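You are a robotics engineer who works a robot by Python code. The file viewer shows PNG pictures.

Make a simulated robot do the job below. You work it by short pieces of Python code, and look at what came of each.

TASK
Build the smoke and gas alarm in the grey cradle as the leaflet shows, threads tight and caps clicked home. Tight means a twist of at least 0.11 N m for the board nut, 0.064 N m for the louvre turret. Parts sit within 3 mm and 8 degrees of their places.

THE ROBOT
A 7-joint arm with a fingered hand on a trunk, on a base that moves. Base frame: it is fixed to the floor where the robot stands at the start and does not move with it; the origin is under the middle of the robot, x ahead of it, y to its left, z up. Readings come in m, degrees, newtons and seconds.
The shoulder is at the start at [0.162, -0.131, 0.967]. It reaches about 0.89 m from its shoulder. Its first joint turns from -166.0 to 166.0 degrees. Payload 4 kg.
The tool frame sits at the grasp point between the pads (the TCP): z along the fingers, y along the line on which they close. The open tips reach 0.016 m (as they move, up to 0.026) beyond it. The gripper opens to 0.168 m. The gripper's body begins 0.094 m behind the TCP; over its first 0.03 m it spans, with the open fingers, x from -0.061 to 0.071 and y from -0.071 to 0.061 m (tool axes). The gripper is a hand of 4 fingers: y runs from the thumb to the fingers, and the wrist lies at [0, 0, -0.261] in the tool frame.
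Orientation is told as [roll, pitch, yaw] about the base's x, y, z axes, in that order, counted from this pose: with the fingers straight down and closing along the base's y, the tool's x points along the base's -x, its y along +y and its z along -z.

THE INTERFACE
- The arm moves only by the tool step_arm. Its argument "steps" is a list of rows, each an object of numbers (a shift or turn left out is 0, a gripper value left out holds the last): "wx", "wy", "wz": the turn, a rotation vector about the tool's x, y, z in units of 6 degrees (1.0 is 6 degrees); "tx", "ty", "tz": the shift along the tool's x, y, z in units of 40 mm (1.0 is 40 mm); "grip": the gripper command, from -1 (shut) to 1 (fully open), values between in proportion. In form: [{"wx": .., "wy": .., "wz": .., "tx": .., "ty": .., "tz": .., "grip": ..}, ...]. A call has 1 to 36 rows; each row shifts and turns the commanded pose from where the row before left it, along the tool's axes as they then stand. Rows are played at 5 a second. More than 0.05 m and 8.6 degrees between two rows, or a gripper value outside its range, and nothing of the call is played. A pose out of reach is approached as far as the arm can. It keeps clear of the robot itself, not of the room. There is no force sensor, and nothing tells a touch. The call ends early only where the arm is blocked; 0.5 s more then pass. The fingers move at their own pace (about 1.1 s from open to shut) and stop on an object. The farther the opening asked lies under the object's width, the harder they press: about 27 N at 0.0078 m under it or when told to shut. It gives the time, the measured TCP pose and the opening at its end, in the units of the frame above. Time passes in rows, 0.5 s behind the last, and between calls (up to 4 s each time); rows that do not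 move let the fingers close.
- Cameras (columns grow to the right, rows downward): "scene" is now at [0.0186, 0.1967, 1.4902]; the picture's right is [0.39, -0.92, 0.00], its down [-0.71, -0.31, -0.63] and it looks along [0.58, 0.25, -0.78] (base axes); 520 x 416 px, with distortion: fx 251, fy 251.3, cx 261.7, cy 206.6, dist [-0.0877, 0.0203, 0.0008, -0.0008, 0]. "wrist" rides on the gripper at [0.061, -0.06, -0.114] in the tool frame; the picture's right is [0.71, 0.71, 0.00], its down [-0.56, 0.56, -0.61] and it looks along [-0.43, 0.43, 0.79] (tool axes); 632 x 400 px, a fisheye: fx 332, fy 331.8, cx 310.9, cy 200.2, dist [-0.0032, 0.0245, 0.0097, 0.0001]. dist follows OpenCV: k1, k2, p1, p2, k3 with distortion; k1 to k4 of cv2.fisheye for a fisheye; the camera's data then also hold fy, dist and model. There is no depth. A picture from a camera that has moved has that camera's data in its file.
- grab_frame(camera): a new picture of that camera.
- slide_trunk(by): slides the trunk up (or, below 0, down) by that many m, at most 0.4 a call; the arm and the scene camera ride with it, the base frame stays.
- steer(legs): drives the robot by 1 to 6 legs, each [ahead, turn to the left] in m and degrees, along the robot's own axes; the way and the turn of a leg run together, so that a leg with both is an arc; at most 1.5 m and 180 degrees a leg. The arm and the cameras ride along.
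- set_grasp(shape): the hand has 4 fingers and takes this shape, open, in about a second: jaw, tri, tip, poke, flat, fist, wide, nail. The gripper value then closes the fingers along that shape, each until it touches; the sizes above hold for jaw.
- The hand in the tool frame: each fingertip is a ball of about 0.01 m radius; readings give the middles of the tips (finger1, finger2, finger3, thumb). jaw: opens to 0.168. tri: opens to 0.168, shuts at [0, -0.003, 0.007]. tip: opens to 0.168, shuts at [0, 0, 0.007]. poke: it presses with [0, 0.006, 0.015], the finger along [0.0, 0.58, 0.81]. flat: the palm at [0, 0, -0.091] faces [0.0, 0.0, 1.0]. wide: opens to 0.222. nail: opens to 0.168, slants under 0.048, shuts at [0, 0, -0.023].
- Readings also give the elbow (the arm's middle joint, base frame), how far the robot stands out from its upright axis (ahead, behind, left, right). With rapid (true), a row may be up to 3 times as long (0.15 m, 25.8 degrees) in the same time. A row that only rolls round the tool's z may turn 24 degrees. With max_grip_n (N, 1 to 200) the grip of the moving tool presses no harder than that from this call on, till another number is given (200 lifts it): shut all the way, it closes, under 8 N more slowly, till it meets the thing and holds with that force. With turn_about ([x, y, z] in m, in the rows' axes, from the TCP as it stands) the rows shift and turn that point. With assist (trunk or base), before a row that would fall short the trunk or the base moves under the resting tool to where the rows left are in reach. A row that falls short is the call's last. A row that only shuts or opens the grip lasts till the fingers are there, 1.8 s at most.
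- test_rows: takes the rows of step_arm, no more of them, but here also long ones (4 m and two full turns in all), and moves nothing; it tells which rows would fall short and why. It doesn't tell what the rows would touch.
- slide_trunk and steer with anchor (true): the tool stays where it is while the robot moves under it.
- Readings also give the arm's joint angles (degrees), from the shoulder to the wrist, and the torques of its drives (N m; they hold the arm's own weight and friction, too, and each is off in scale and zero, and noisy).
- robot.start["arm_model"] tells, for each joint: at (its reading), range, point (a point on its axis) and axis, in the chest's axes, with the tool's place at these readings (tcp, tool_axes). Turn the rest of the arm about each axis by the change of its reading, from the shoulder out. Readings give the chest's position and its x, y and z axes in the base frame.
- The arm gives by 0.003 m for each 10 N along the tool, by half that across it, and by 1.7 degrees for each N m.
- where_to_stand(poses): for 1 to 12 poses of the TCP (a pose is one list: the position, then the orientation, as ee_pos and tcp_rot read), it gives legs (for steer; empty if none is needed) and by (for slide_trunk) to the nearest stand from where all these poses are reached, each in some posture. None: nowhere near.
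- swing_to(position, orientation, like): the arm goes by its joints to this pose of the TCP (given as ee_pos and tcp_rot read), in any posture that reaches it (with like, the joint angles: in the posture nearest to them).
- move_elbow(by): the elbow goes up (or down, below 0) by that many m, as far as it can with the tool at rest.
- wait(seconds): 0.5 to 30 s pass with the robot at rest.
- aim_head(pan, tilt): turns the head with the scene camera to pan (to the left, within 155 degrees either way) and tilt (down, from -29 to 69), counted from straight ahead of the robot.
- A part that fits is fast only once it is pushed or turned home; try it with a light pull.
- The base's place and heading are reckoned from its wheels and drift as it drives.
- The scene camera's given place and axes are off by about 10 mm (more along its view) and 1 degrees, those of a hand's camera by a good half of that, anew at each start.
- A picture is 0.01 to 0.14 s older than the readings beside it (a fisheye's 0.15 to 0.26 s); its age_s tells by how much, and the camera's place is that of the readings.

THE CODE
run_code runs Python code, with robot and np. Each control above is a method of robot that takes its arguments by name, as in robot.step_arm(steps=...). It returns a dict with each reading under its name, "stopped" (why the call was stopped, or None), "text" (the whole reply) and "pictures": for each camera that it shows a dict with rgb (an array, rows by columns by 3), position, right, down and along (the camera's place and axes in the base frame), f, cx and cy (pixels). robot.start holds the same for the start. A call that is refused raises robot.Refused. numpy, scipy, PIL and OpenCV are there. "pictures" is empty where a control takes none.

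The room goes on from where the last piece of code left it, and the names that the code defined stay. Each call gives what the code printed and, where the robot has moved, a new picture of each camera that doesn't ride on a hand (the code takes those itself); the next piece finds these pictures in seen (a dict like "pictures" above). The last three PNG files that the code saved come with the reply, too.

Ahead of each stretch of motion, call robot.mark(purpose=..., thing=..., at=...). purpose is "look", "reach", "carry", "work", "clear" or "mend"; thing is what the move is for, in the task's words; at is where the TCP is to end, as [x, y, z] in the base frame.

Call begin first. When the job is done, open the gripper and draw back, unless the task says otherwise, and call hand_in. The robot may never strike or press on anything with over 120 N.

Request:
begin()

```text
The code runs in /workdir/runs/start0.
time_s: 0.0
ee_pos: [0.4126, -0.0233, 1.0865]
tcp_rot: [0.0, -0.1, 0.0]
grip_width: 0.1678
shape: jaw
fingertips: [[0.0926, 0.0001, 0.0068], [0.0009, 0.093, 0.0075], [-0.0931, 0.0, 0.0071], [-0.0001, -0.0929, 0.0081]]
joint angles: [52.0, -68.2, -9.6, 99.5, -25.9, 90.1, -47.9]
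joint torques: [0.3, -0.17, -6.85, -5.62, 0.03, 0.05, 0.02]
elbow: [0.1553, -0.1312, 1.3106]
trunk travel left (down, up): [-0.531, 0.059]
robot x, y, heading: [0.001, -0.0031, -0.1]
stands out: [0.518, 0.255, 0.267, 0.267]
chest position: [-0.0001, -0.0004, 1.0465]
chest axes: [[1.0, 0.0, 0.0], [0.0, 1.0, 0.0], [0.0, 0.0, 1.0]]
head pan, tilt: [23.2, 51.1]
at 0 s; pictures: scene
```

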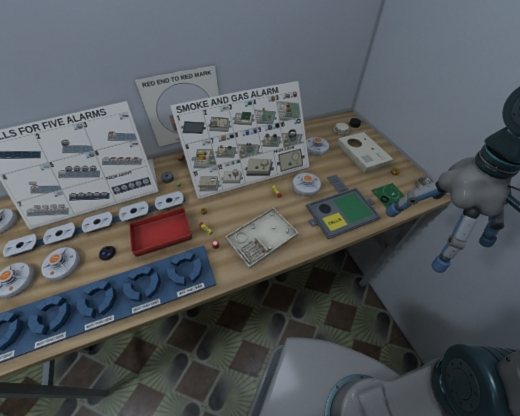

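```python
import numpy as np, cv2, json
from PIL import Image
s=robot.start
print(s.keys())
print(s['arm_model'])
p=s['pictures']['scene']
print({k:v for k,v in p.items() if k!='rgb'})
im=Image.fromarray(p['rgb']); im.resize((1560,1248),Image.LANCZOS).save('s0.png')
w=robot.grab_frame(camera='wrist')
print(w['text'])
p=w['pictures']['wrist']
print({k:v for k,v in p.items() if k!='rgb'})
Image.fromarray(p['rgb']).resize((1264,800),Image.LANCZOS).save('w0.png')
```

```text
dict_keys(['stopped', 'text', 'time_s', 'ee_pos', 'tcp_rot', 'grip_width', 'shape', 'fingertips', 'joint angles', 'joint torques', 'elbow', 'trunk travel left (down, up)', 'robot x, y, heading', 'stands out', 'chest position', 'chest axes', 'head pan, tilt', 'pictures', 'arm_model'])
{'at': [51.99, -68.18, -9.58, 99.46, -25.92, 90.12, -47.89], 'range': [[-164.0, 164.0], [-135.0, 135.0], [-84.0, 118.0], [2.0, 147.0], [-84.0, 84.0], [-115.0, 115.0], [-172.0, 172.0]], 'point': [[0.06, 0.0, -0.1597], [0.1622, -0.1308, -0.0797], [0.1622, -0.1308, 0.0001], [0.1544, -0.1331, 0.2647], [0.3574, -0.0741, 0.3011], [0.413, -0.0239, 0.3012], [0.413, -0.024, 0.2312]], 'axis': [[0.0, 0.0, -1.0], [0.0, 0.0, -1.0], [-0.2788, 0.9603, 0.0], [-0.2788, 0.9603, 0.0], [0.0021, 0.0006, -1.0], [-0.6705, 0.7419, -0.0009], [0.0005, -0.0008, -1.0]], 'slides': [False, False, False, False, False, False, False], 'tcp': [0.4131, -0.0241, 0.0404], 'tool_axes': [[-1.0, 0.0001, -0.0005], [0.0001, 1.0, -0.0008], [0.0005, -0.0008, -1.0]]}
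{'position': array([0.0186, 0.1967, 1.4902]), 'right': array([ 0.3936, -0.9193,  0.    ]), 'down': array([-0.715 , -0.3062, -0.6285]), 'along': array([ 0.5778,  0.2474, -0.7778]), 'f': 251.0, 'cx': 261.7, 'cy': 206.6, 'fy': 251.3, 'dist': array([-0.0877,  0.0203,  0.0008, -0.0008,  0.    ]), 'model': 'radial', 'age_s': 0.02}
taken
{'position': array([ 0.3521, -0.0829,  1.2009]), 'right': array([-0.7075,  0.7067, -0.0012]), 'down': array([0.5579, 0.5597, 0.6127]), 'along': array([ 0.4338,  0.4328, -0.7902]), 'f': 332.0, 'cx': 310.9, 'cy': 200.2, 'fy': 331.8, 'dist': array([-0.0032,  0.0245,  0.0097,  0.0001]), 'model': 'fisheye', 'age_s': 0.229}
at 0 s; pictures: s0.png, w0.png
```

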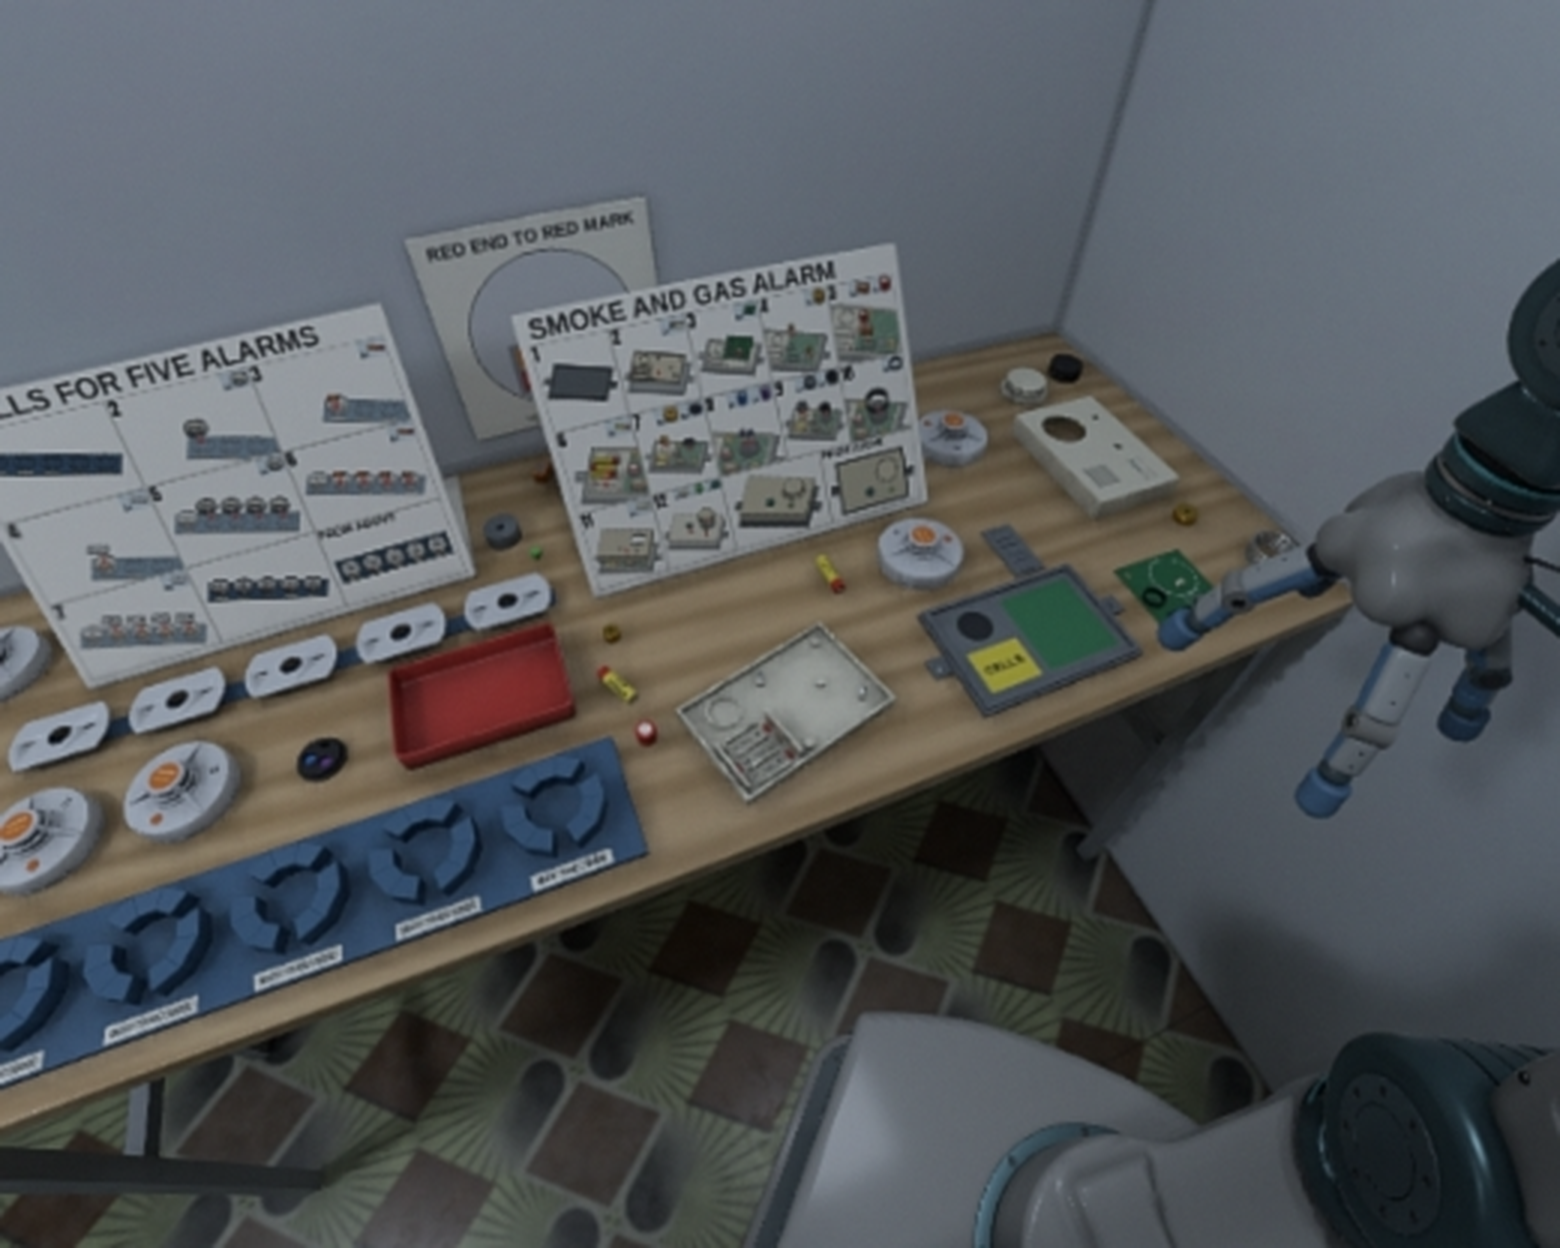

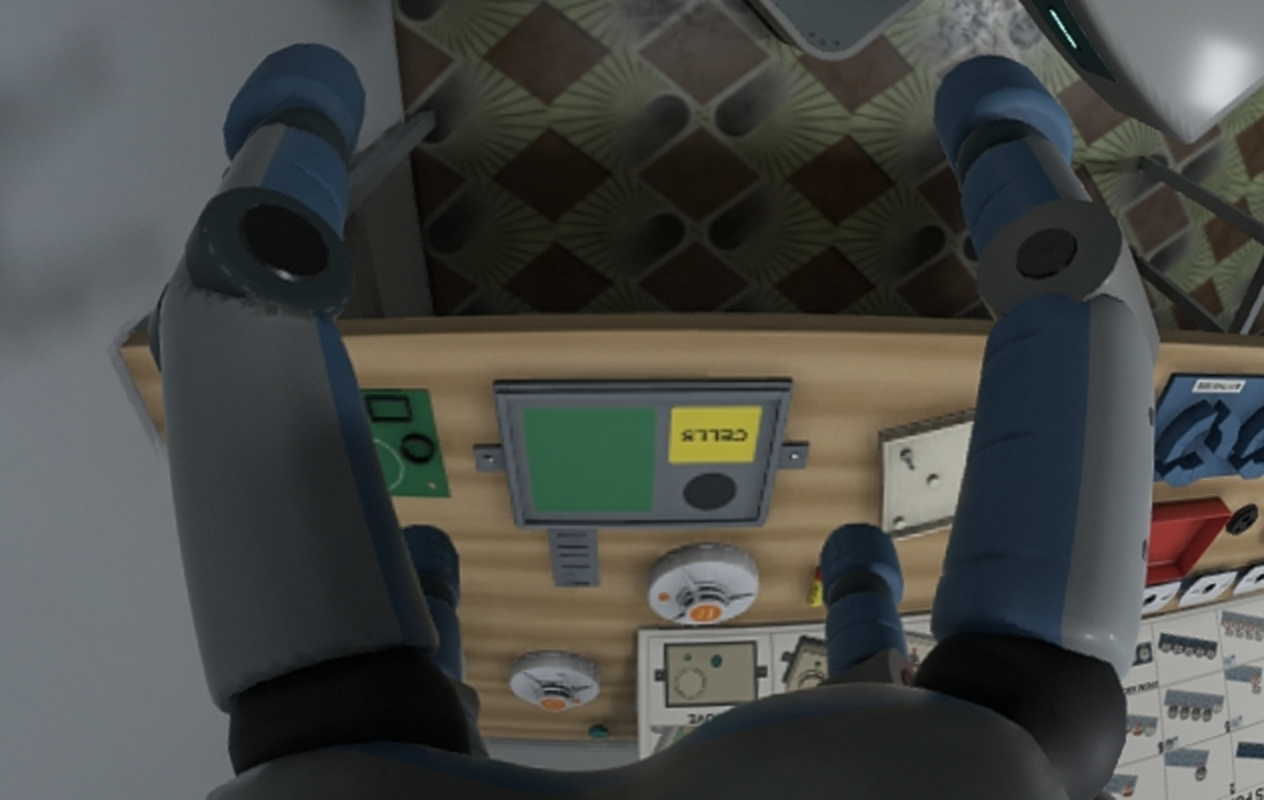

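```python
lib = r'''
import numpy as np, cv2
from PIL import Image, ImageDraw
from scipy.spatial.transform import Rotation as Rot
def K_(p): return np.array([[p['f'],0,p['cx']],[0,p['fy'],p['cy']],[0,0,1.]])
def Rc(p): return np.array([p['right'],p['down'],p['along']]).T
def ray(p,uv):
    uv=np.array(uv,float).reshape(-1,1,2)
    if p['model']=='fisheye': n=cv2.fisheye.undistortPoints(uv,K_(p),np.array(p['dist'],float))
    else: n=cv2.undistortPointsIter(uv,K_(p),np.array(p['dist'],float),None,None,(3,50,1e-9))
    n=n.reshape(-1,2); d=np.c_[n,np.ones(len(n))]@Rc(p).T
    d/=np.linalg.norm(d,axis=1)[:,None]
    return d if len(d)>1 else d[0]
def proj(p,X):
    X=np.array(X,float).reshape(-1,3); c=(X-p['position'])@Rc(p)
    if p['model']=='fisheye':
        r=np.hypot(c[:,0],c[:,1]); th=np.arctan2(r,c[:,2]); k=p['dist']
        td=th*(1+k[0]*th**2+k[1]*th**4+k[2]*th**6+k[3]*th**8); s=td/np.maximum(r,1e-12)
        x=c[:,0]*s;y=c[:,1]*s
    else:
        k1,k2,p1,p2,k3=p['dist']; a=c[:,0]/c[:,2]; b=c[:,1]/c[:,2]; r2=a*a+b*b; f=1+k1*r2+k2*r2*r2+k3*r2**3
        x=a*f+2*p1*a*b+p2*(r2+2*a*a); y=b*f+p1*(r2+2*b*b)+2*p2*a*b
    o=np.c_[x*p['f']+p['cx'],y*p['fy']+p['cy']]
    return o if len(o)>1 else o[0]
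def onz(p,uv,z):
    d=ray(p,uv); o=np.array(p['position'])
    if d.ndim==1: return o+d*(z-o[2])/d[2]
    return o+d*((z-o[2])/d[:,2])[:,None]
def tri(obs):
    A=np.zeros((3,3));b=np.zeros(3);L=[]
    for p,uv in obs:
        d=ray(p,uv);M=np.eye(3)-np.outer(d,d);A+=M;b+=M@p['position'];L.append((M,p['position']))
    X=np.linalg.solve(A,b)
    return X,[round(float(np.linalg.norm(M@(X-o))),4) for M,o in L]
def crop(p,box,s,name=None,grid=0):
    rgb=p['rgb'] if isinstance(p,dict) else p
    im=Image.fromarray(np.clip(rgb,0,255).astype(np.uint8)).crop(box); im=im.resize((int(im.width*s),int(im.height*s)),Image.BICUBIC)
    if grid:
        d=ImageDraw.Draw(im)
        for x in range((box[0]//grid+1)*grid,box[2],grid):
            X=(x-box[0]+.5)*s; d.line([X,0,X,8],fill=(255,255,0)); d.text((X+2,8),str(x),fill=(255,255,0))
        for y in range((box[1]//grid+1)*grid,box[3],grid):
            Y=(y-box[1]+.5)*s; d.line([0,Y,8,Y],fill=(255,255,0)); d.text((10,Y-5),str(y),fill=(255,255,0))
    if name: im.save(name)
    return im
'''
open('lib.py','w').write(lib); exec(lib)
np.set_printoptions(precision=4,suppress=True)
def avg(cam,n=6):
    ps=[robot.grab_frame(camera=cam)['pictures'][cam] for i in range(n)]
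    p=dict(ps[-1]); p['rgb']=np.mean([q['rgb'].astype(float) for q in ps],0); return p
S0=avg('scene',8); W0=avg('wrist',4)
def S(u,v): return (u/3-1/3,v/3-1/3)
def W(u,v): return (u/2-.25,v/2-.25)
for a,b in [((1110,604),(489,458)),((938,667),(795,456)),((977,626),(710,491)),((922,535),(706,614)),((958,421),(553,704)),((821,683),(933,479))]:
    print(tri([(S0,S(*a)),(W0,W(*b))]))
crop(S0,(160,70,320,205),9,'a.png')
print(robot.grab_frame(camera='scene')['time_s'] if 'time_s' in robot.grab_frame(camera='scene') else robot.grab_frame(camera='scene').keys())
```

```text
(array([0.6459, 0.0746, 0.8607]), [0.0033, 0.0033])
(array([0.4898, 0.2286, 0.8594]), [0.0024, 0.0024])
(array([0.5515, 0.2046, 0.8672]), [0.0026, 0.0026])
(array([0.6326, 0.294 , 0.8935]), [0.0026, 0.0026])
(array([0.8476, 0.3102, 0.8987]), [0.0038, 0.0038])
(array([0.4238, 0.3319, 0.8602]), [0.0023, 0.0023])
dict_keys(['stopped', 'text', 'taken', 'pictures'])
at 0 s; pictures: a.png
```

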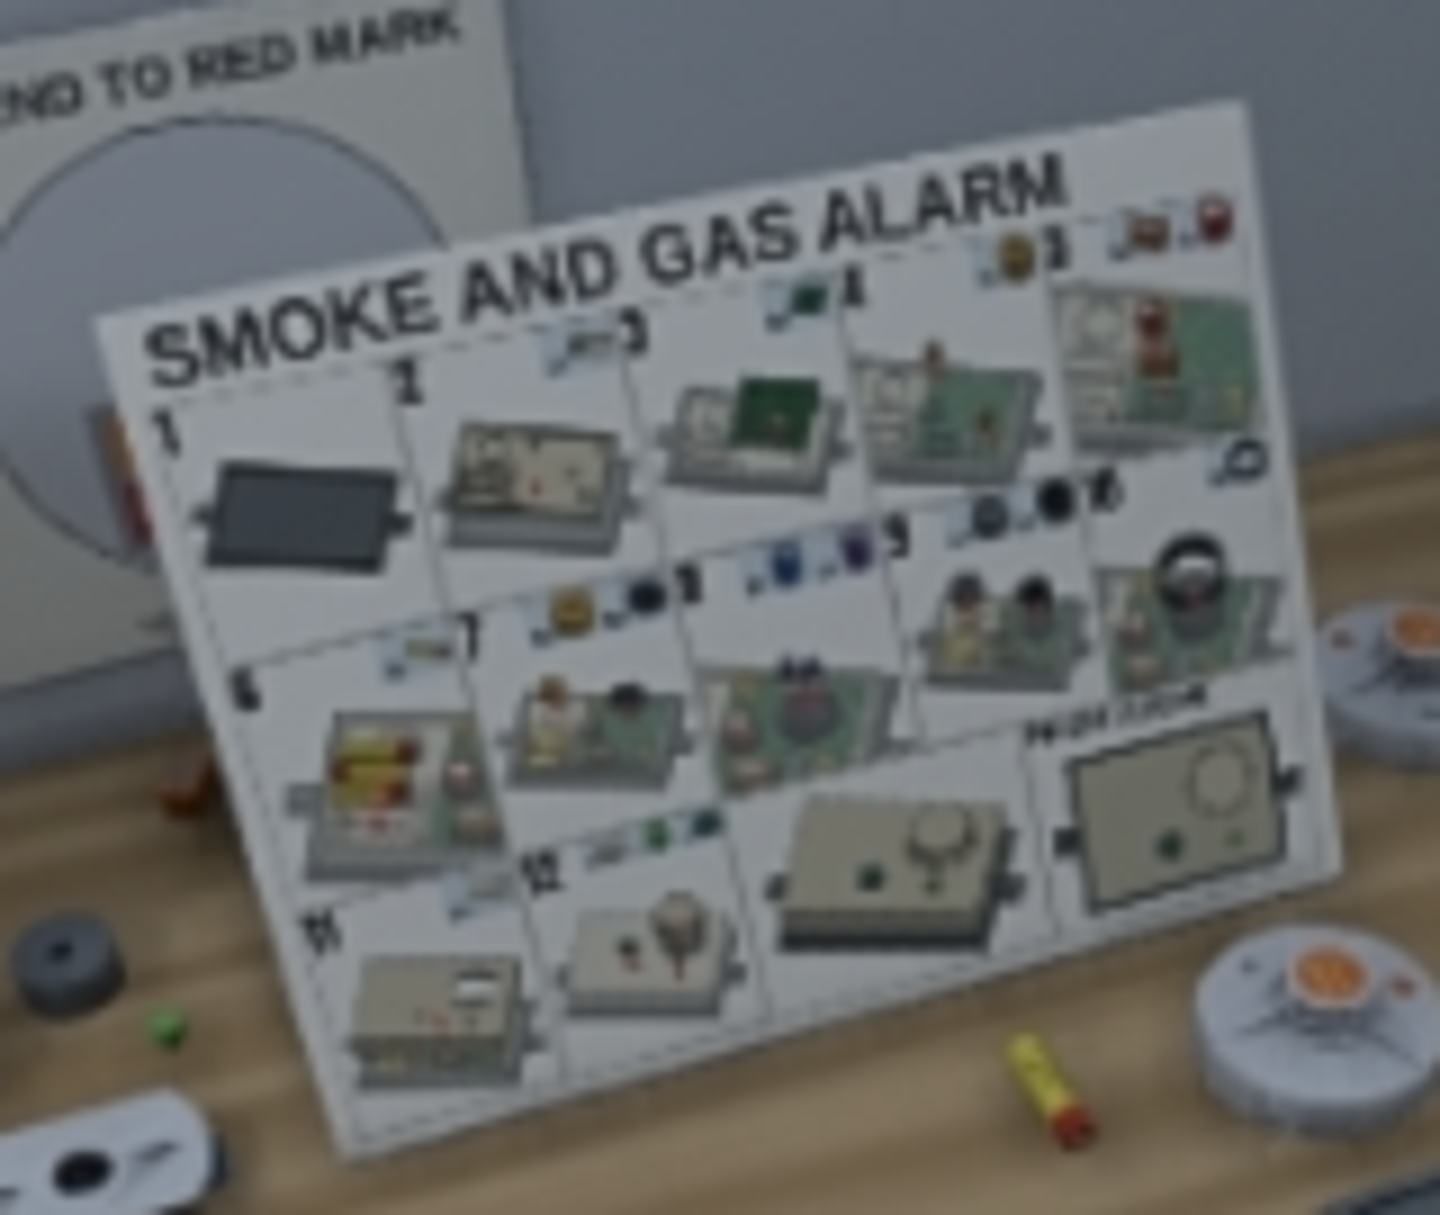

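```python
ZT=0.85
e=onz(S0,[S(0,1115),S(700,858),S(1340,600)],ZT); print(e)
print(onz(W0,[W(360,333),W(980,335)],ZT))
d=e[2]-e[0]; print(np.degrees(np.arctan2(d[1],d[0])))
for n,a in dict(backR=(1060,335),leafBL=(596,595),leafBR=(927,500),leaf2BR=(473,575),corner=(1355,590)).items(): print(n,onz(S0,S(*a),ZT))
def ortho(p,z,c,ang,wu,wv,res,name=None,grid=0.05):
    # c centre xy; ang: direction of picture right
    U=np.array([np.cos(np.radians(ang)),np.sin(np.radians(ang)),0]);V=np.array([-U[1],U[0],0])
    nu=int(wu/res);nv=int(wv/res)
    uu,vv=np.meshgrid((np.arange(nu)-nu/2+.5)*res,-(np.arange(nv)-nv/2+.5)*res)
    X=np.array([c[0],c[1],z])+uu[...,None]*U+vv[...,None]*V
    q=proj(p,X.reshape(-1,3)).reshape(nv,nu,2).astype(np.float32)
    out=cv2.remap(p['rgb'].astype(np.float32),q[...,0],q[...,1],cv2.INTER_CUBIC)
    im=Image.fromarray(np.clip(out,0,255).astype(np.uint8))
    if name: im.save(name)
    return im
ortho(S0,ZT,(0.5,0.5),-45,1.6,0.9,0.001,'a.png')
crop(S0,(320,100,460,240),9,'b.png',grid=10)
crop(S0,(80,140,240,280),8,'c.png',grid=10)
```

```text
[[-0.1827  0.7592  0.85  ]
 [ 0.2187  0.3645  0.85  ]
 [ 0.7797 -0.1854  0.85  ]]
[[ 0.6265 -0.0516  0.85  ]
 [ 0.3311  0.2417  0.85  ]]
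-44.46531363262775
backR [1.2226 0.2247 0.85  ]
leafBL [0.4441 0.6126 0.85  ]
leafBR [0.7447 0.3138 0.85  ]
leaf2BR [0.4136 0.7634 0.85  ]
corner [ 0.8049 -0.2042  0.85  ]
at 0 s; pictures: a.png, b.png, c.png
```

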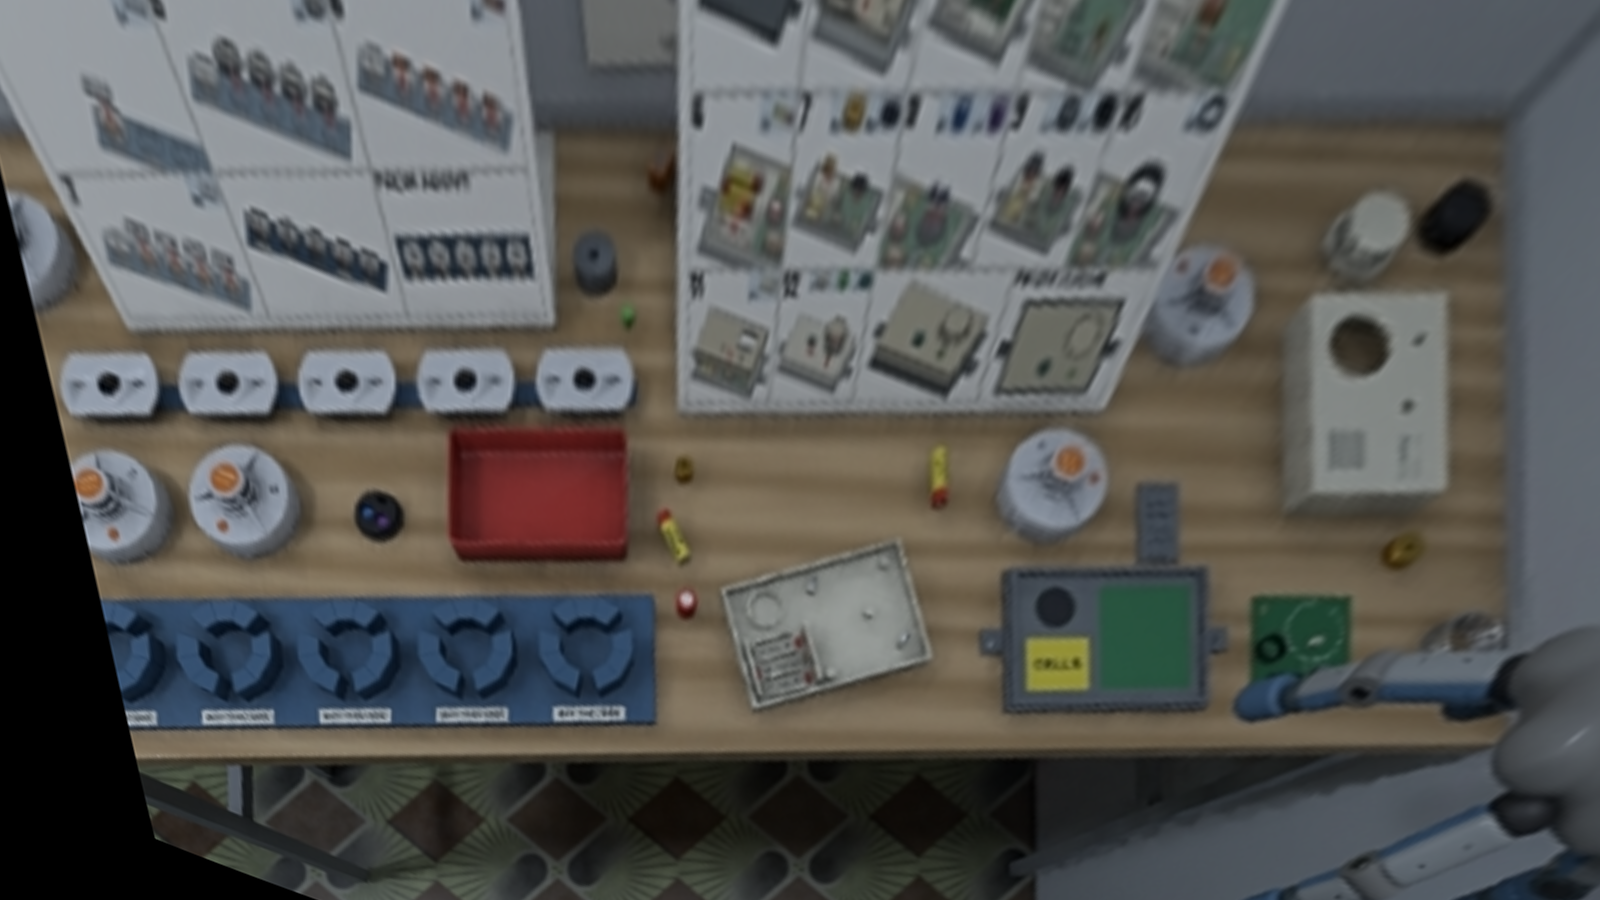

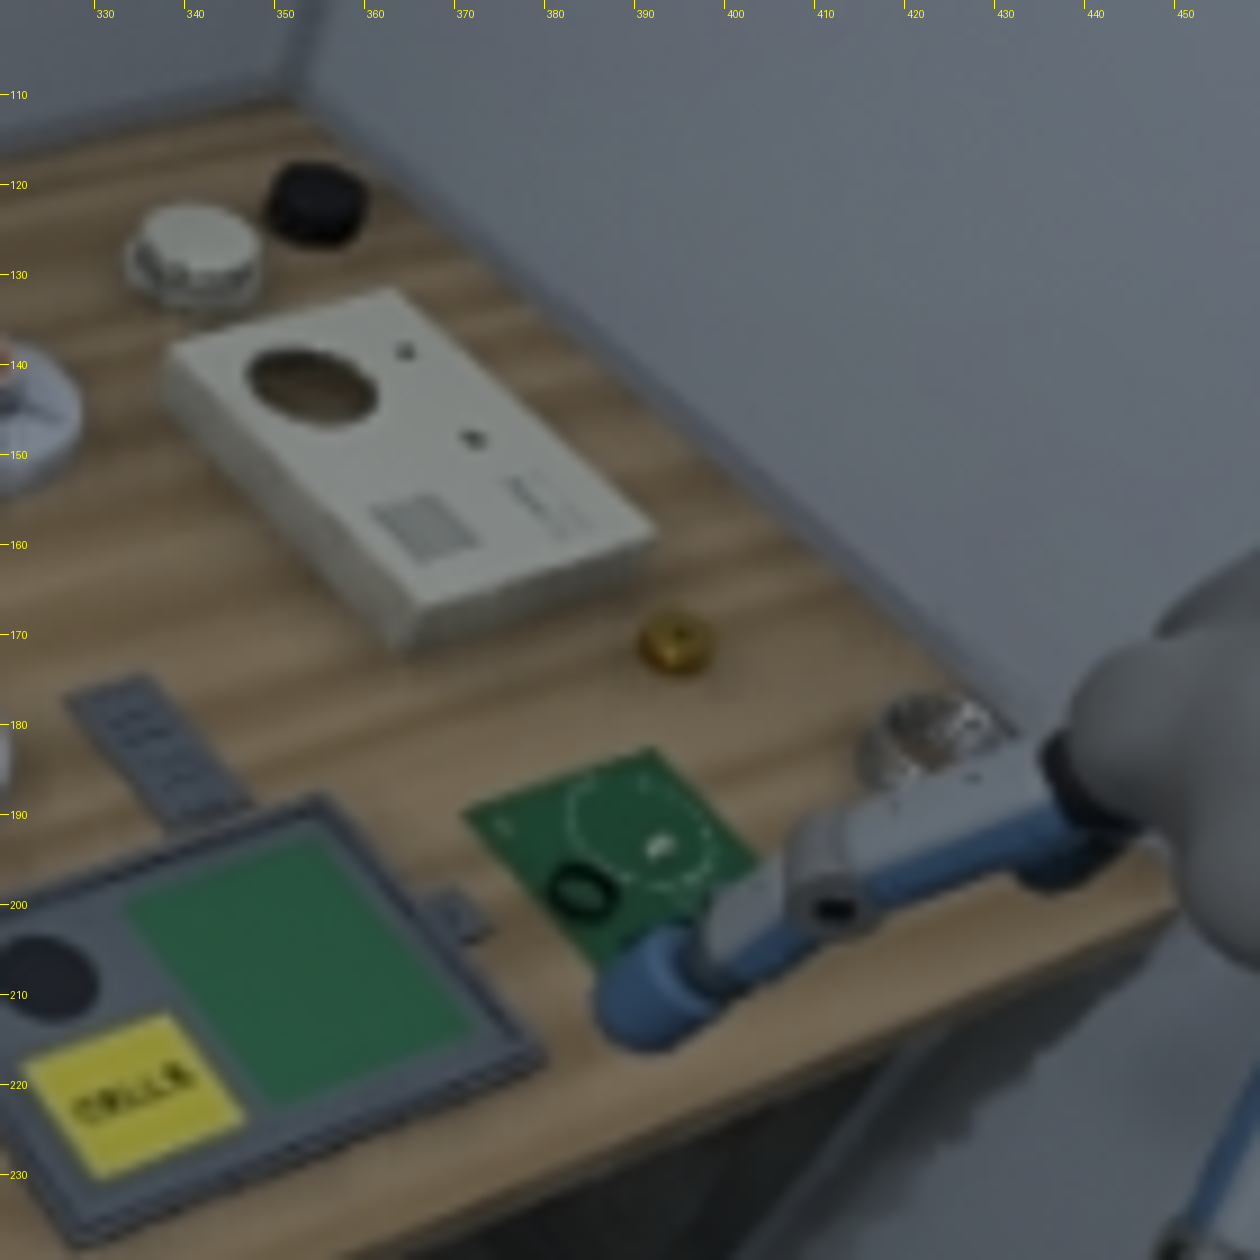

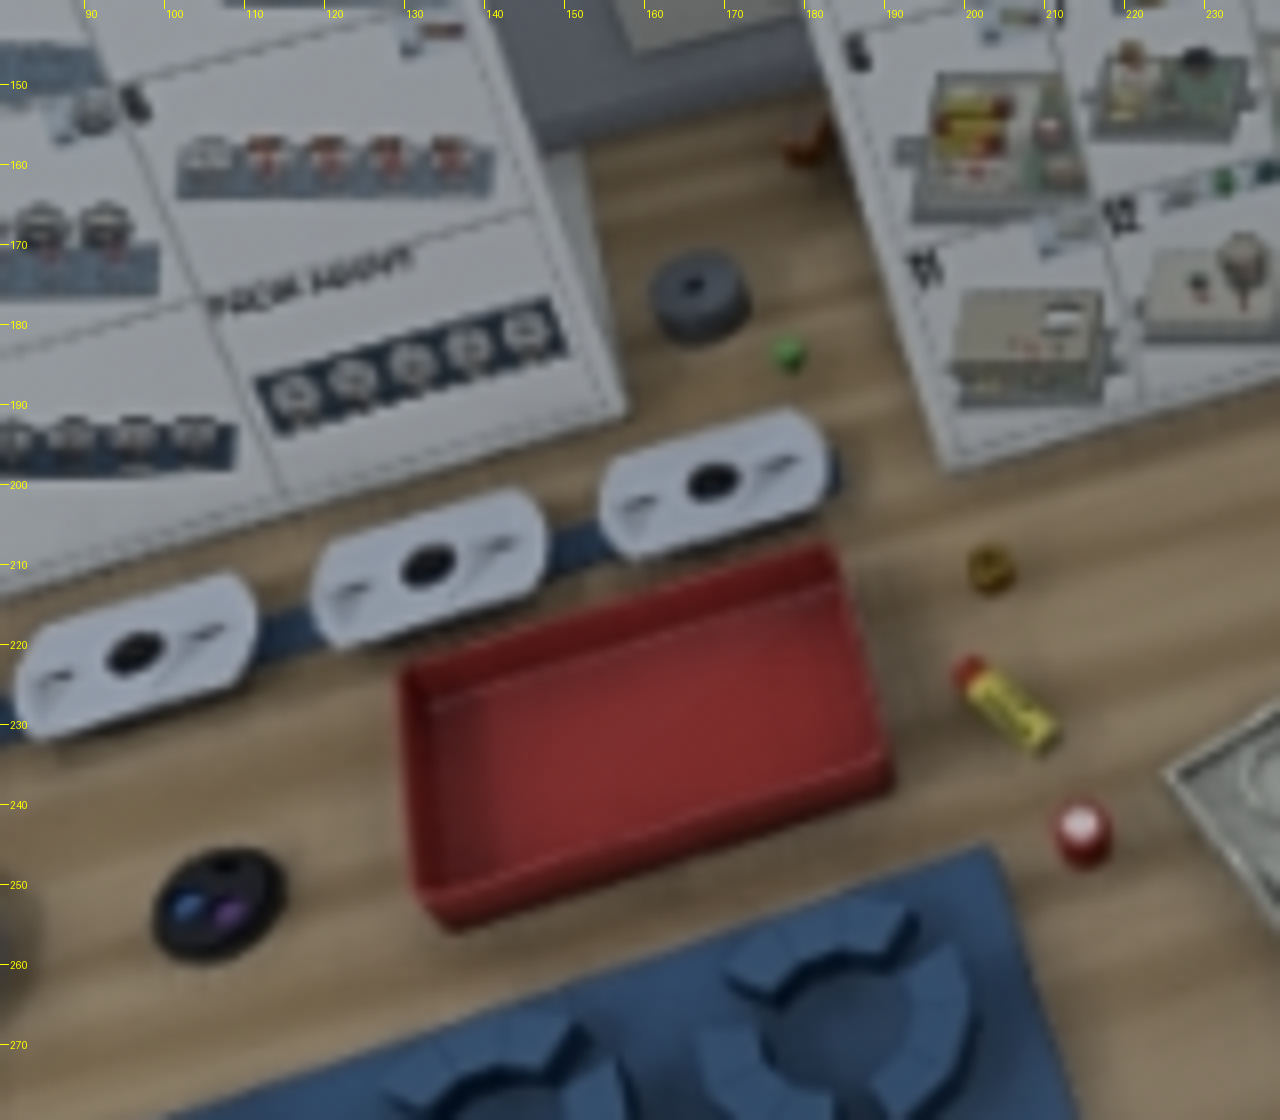

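```python
robot.mark(purpose='look',thing='parts on the bench',at=[0.4126,-0.0233,1.0865])
r=robot.aim_head(pan=70,tilt=45); print(r['text'])
S1=avg('scene',6)
crop(S1,(0,0,520,416),3,'a.png')
```

```text
time_s: 1.5
ee_pos: [0.4126, -0.0233, 1.0865]
tcp_rot: [0.0, -0.1, 0.0]
grip_width: 0.1678
shape: jaw
fingertips: [[0.0926, 0.0001, 0.0068], [0.0009, 0.093, 0.0075], [-0.0931, 0.0, 0.0071], [-0.0001, -0.0929, 0.0081]]
joint angles: [52.0, -68.2, -9.6, 99.5, -25.9, 90.1, -47.9]
joint torques: [0.17, -0.14, -6.73, -5.54, 0.02, 0.07, 0.0]
elbow: [0.1553, -0.1312, 1.3106]
trunk travel left (down, up): [-0.531, 0.059]
robot x, y, heading: [0.001, -0.0031, -0.1]
stands out: [0.518, 0.255, 0.294, 0.267]
chest position: [-0.0001, -0.0004, 1.0465]
chest axes: [[1.0, 0.0, 0.0], [0.0, 1.0, 0.0], [0.0, 0.0, 1.0]]
head pan, tilt: [70.0, 45.1]
at 2 s; pictures: scene, a.png
```

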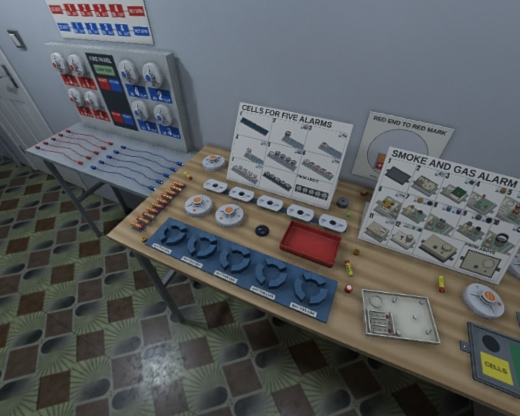

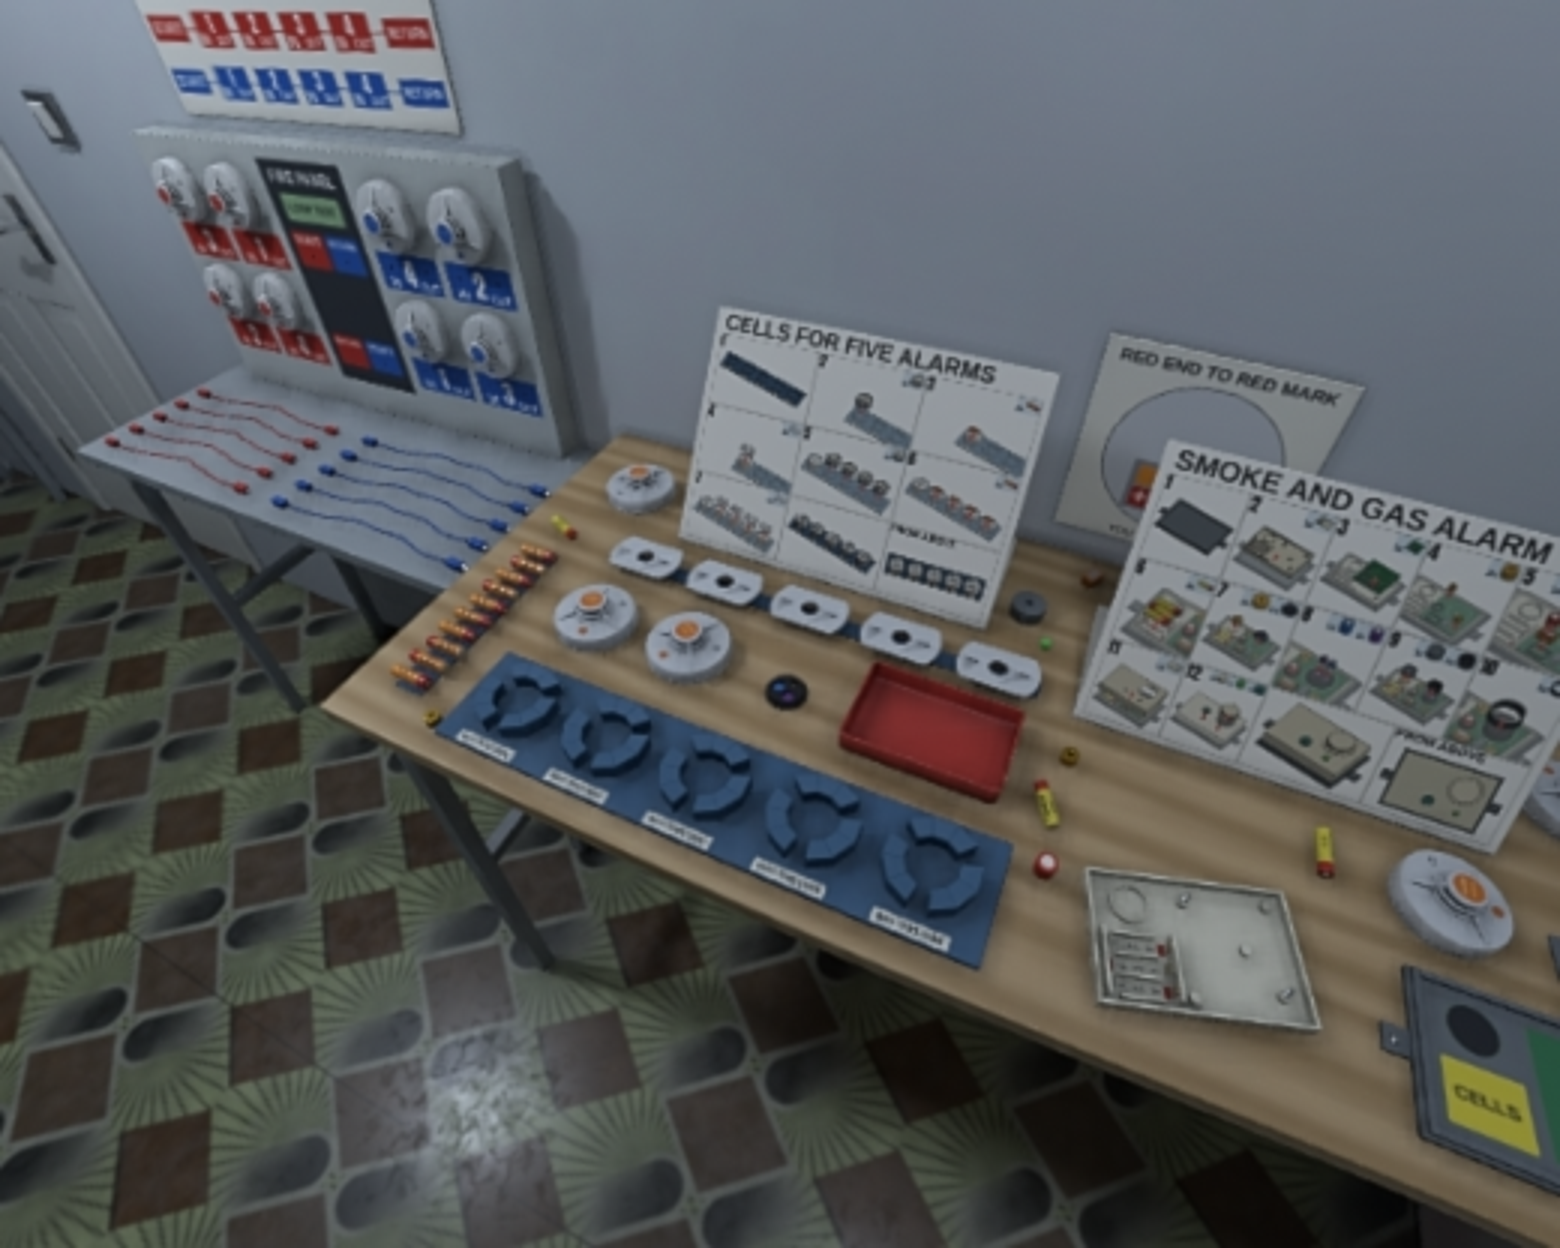

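```python
ortho(S1,ZT,(0.5-0.6*.7071,0.5+0.6*.7071),-45,1.4,0.8,0.001,'a.png')
crop(S1,(100,130,250,260),8,'b.png',grid=10)
crop(S1,(310,160,460,330),7,'c.png',grid=10)
def uv(X): 
    X=np.array(X); return np.stack([(X[...,0]-X[...,1])*.70711,(X[...,0]+X[...,1])*.70711,X[...,2]],-1)
for n,a in dict(cell3=(564,527),gold3=(432,717),chb=(787,691),gold2=(1069,756),cell2=(1046,804),red=(1046,864),grey=(1028,606),green=(1046,644),brown=(1091,580),cell1=(1324,852),cornerFL=(325,707),cornerBL=(620,437)).items(): print(n,uv(onz(S1,S(*a),ZT+0.007)))
```

```text
cell3 [-0.824   0.7728  0.857 ]
gold3 [-0.7535  0.4403  0.857 ]
chb [-0.4198  0.6379  0.857 ]
gold2 [-0.1179  0.6814  0.857 ]
cell2 [-0.1283  0.6144  0.857 ]
red [-0.1149  0.5506  0.857 ]
grey [-0.2057  0.8868  0.857 ]
green [-0.1722  0.8312  0.857 ]
brown [-0.1405  0.9708  0.857 ]
cell1 [0.1335 0.6715 0.857 ]
cornerFL [-0.8748  0.3974  0.857 ]
cornerBL [-0.8858  1.0021  0.857 ]
at 2 s; pictures: a.png, b.png, c.png
```

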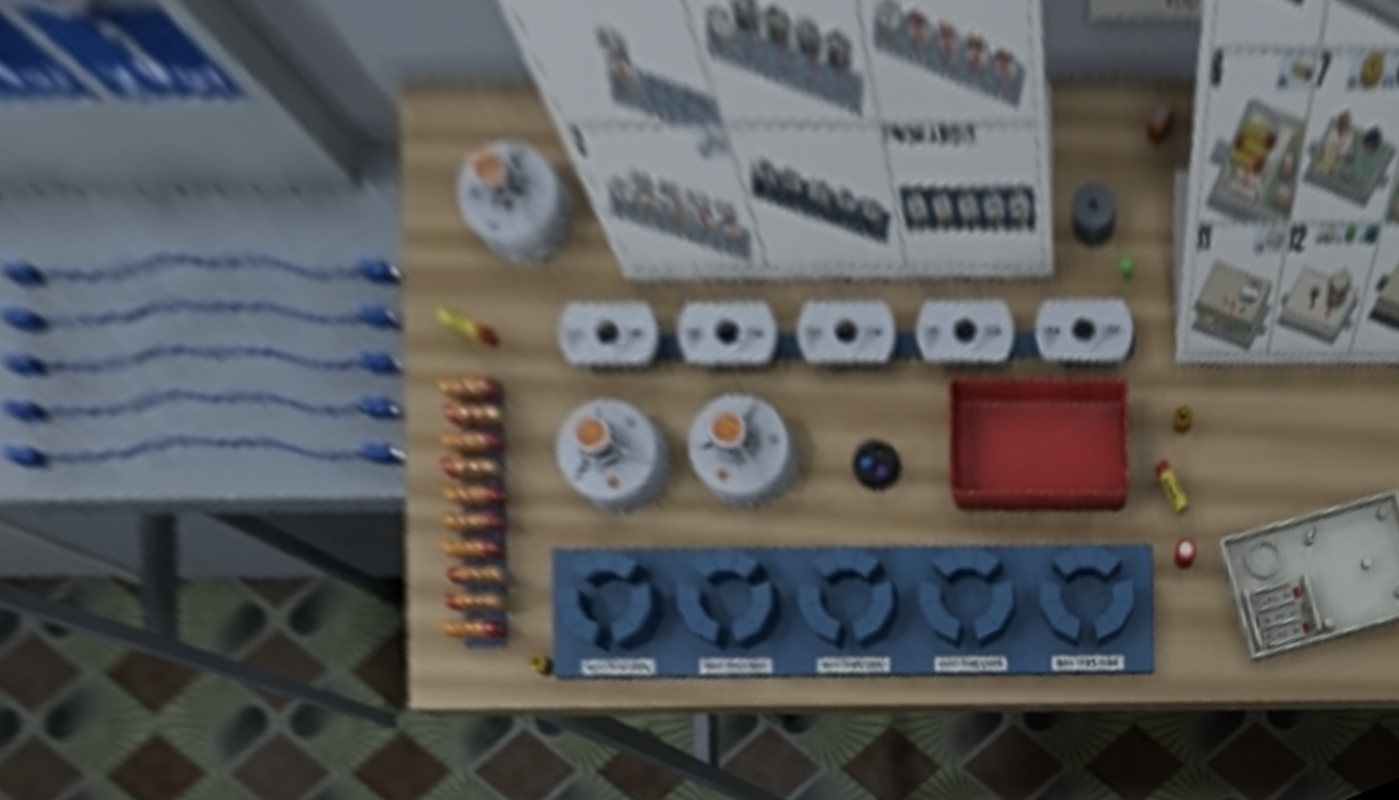

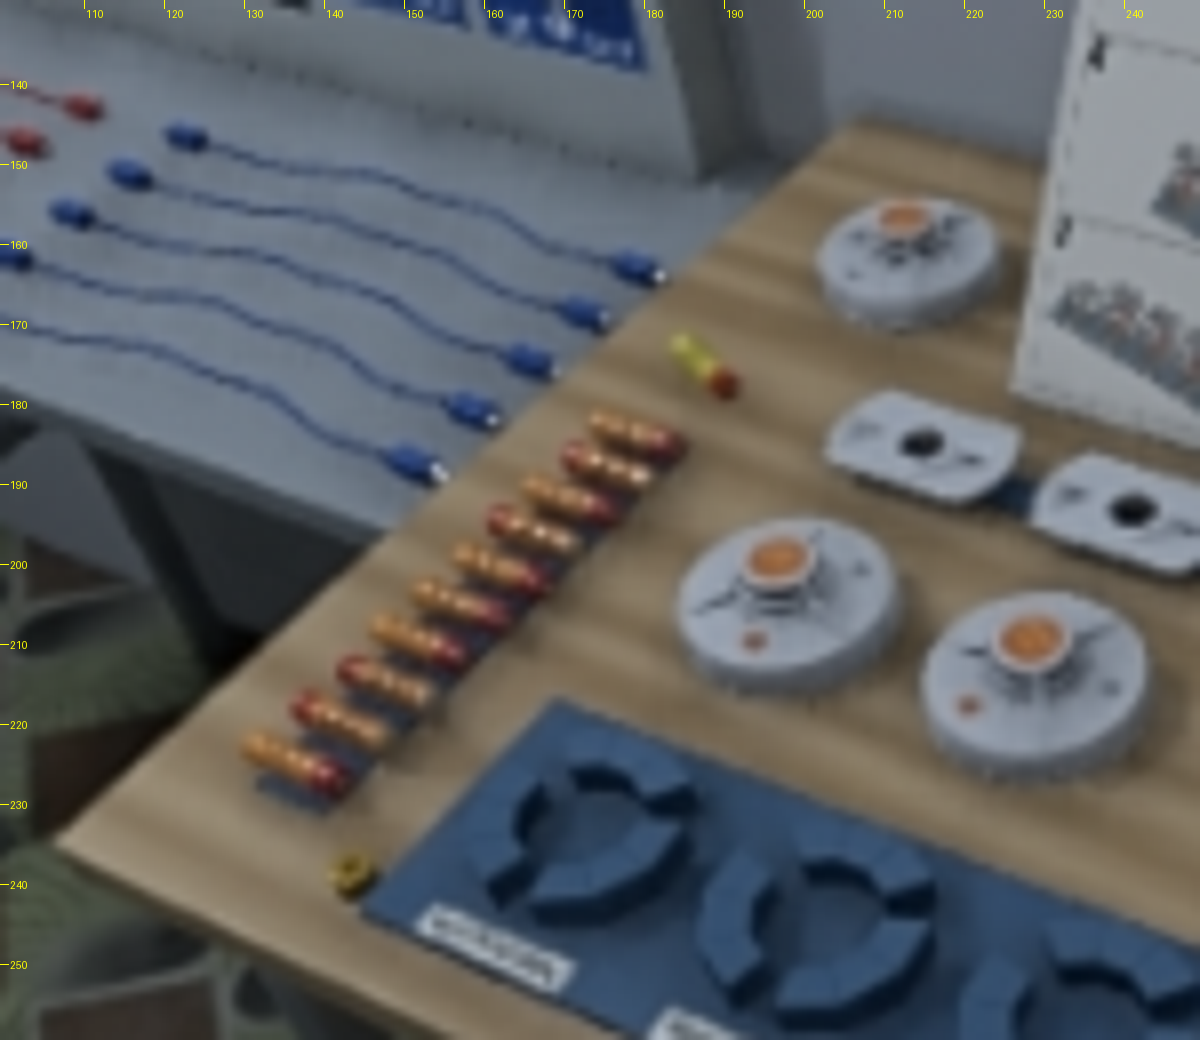

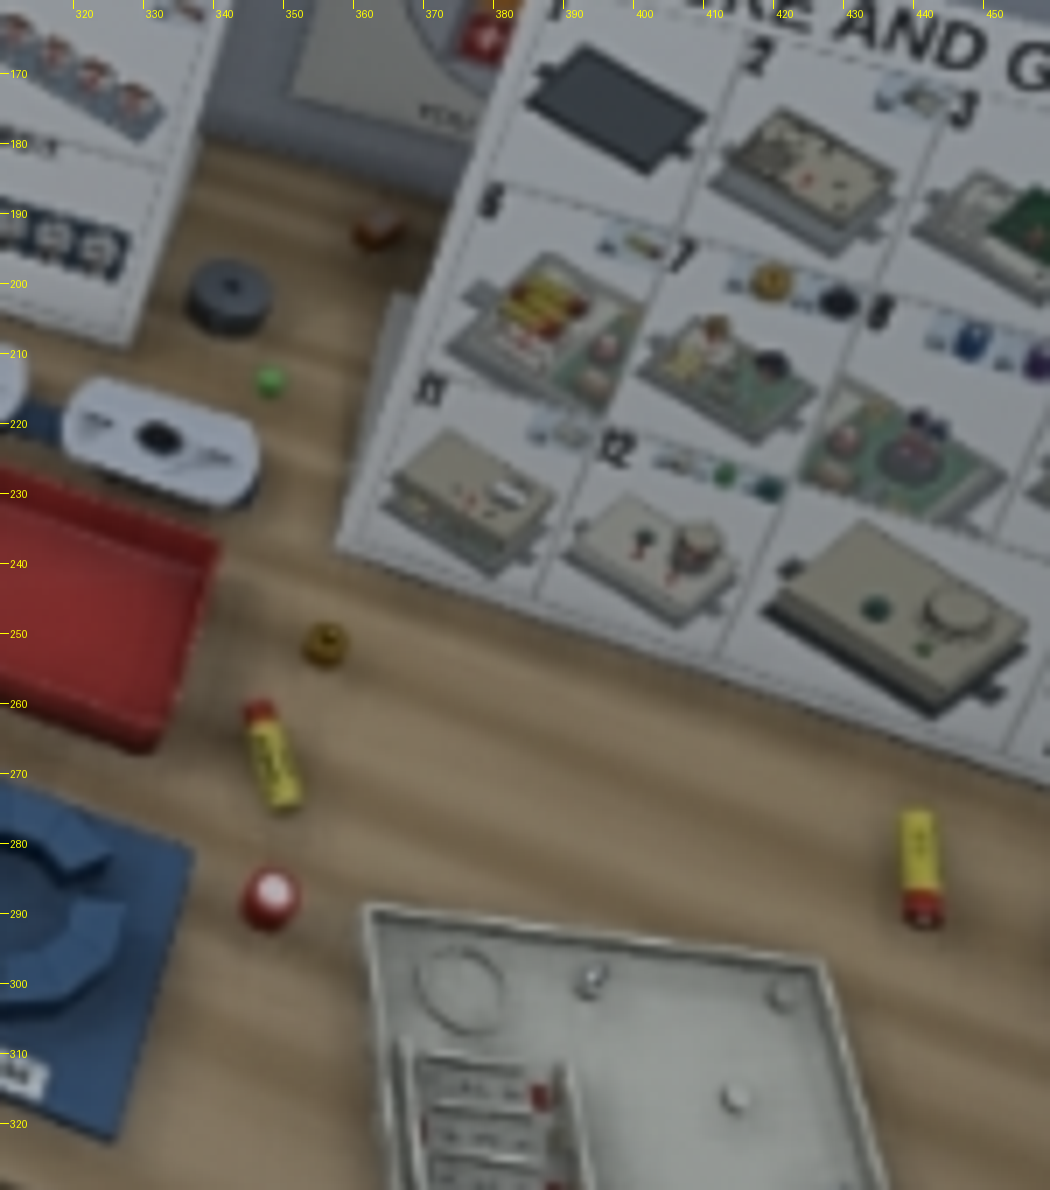

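```python
for a,b in [((858,1015),(1188,143)),((848,1038),(830,57))]:
    print(tri([(S0,S(*a)),(W0,W(*b))]))
crop(S0,(230,300,520,416),5,'a.png',grid=10)
crop(W0,(340,0,632,130),5,'b.png',grid=10)
AM=robot.start['arm_model']
lib2=r'''
def fk(q,full=False):
    R=np.eye(3);t=np.zeros(3);pts=[]
    for i in range(7):
        a=np.array(AM['axis'][i]);a=a/np.linalg.norm(a);p=np.array(AM['point'][i])
        pts.append(R@p+t)
        Ri=Rot.from_rotvec(a*np.radians(q[i]-AM['at'][i])).as_matrix()
        t=t+R@(p-Ri@p);R=R@Ri
    P=R@np.array(AM['tcp'])+t; Rt=R@np.array(AM['tool_axes']).T
    return (P,Rt,pts) if full else (P,Rt)
R0=np.diag([-1.,1,-1])
def rpy2R(r): return Rot.from_euler('xyz',r,degrees=True).as_matrix()@R0
def R2rpy(R): return Rot.from_matrix(R@R0.T).as_euler('xyz',degrees=True)
'''
exec(lib2); open('lib2.py','w').write(lib2)
print(fk([0,0,0,0,0,0,0],True))
for z in [0.86,0.9]:
  for x in [0.6,0.7,0.75,0.8]:
    print(x,z,robot.where_to_stand(poses=[[x,0,z,0,0,0]])['text'])
```

```text
(array([0.1478, 0.194 , 0.8787]), [0.0013, 0.0013])
(array([0.2352, 0.1933, 0.2983]), [0.0016, 0.0016])
(array([ 0.2261, -0.0001,  0.8095]), array([[-0.0001, -1.    , -0.0001],
       [ 1.    , -0.0001, -0.0001],
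       [ 0.0001, -0.0001,  1.    ]]), [array([ 0.06  ,  0.    , -0.1597]), array([ 0.226 , -0.    , -0.0797]), array([ 0.226 , -0.    ,  0.0001]), array([ 0.262 , -0.0001,  0.2624]), array([0.2261, 0.    , 0.4738]), array([ 0.2261, -0.    ,  0.5487]), array([ 0.2261, -0.0001,  0.6187])])
0.6 0.86 legs: []
by: 0.0
0.7 0.86 legs: [[0.075, 0.0]]
by: 0.0
0.75 0.86 legs: [[0.15, 0.0]]
by: 0.0
0.8 0.86 legs: [[0.0, -18.4], [0.2372, 0.0], [0.0, 18.4]]
by: 0.0
0.6 0.9 legs: []
by: 0.0
0.7 0.9 legs: [[0.0, 45.0], [0.1061, 0.0], [0.0, -45.0]]
by: 0.0
0.75 0.9 legs: [[0.15, 0.0]]
by: 0.0
0.8 0.9 legs: [[0.0, -18.4], [0.2372, 0.0], [0.0, 18.4]]
by: 0.0
at 2 s; pictures: scene, a.png, b.png
```

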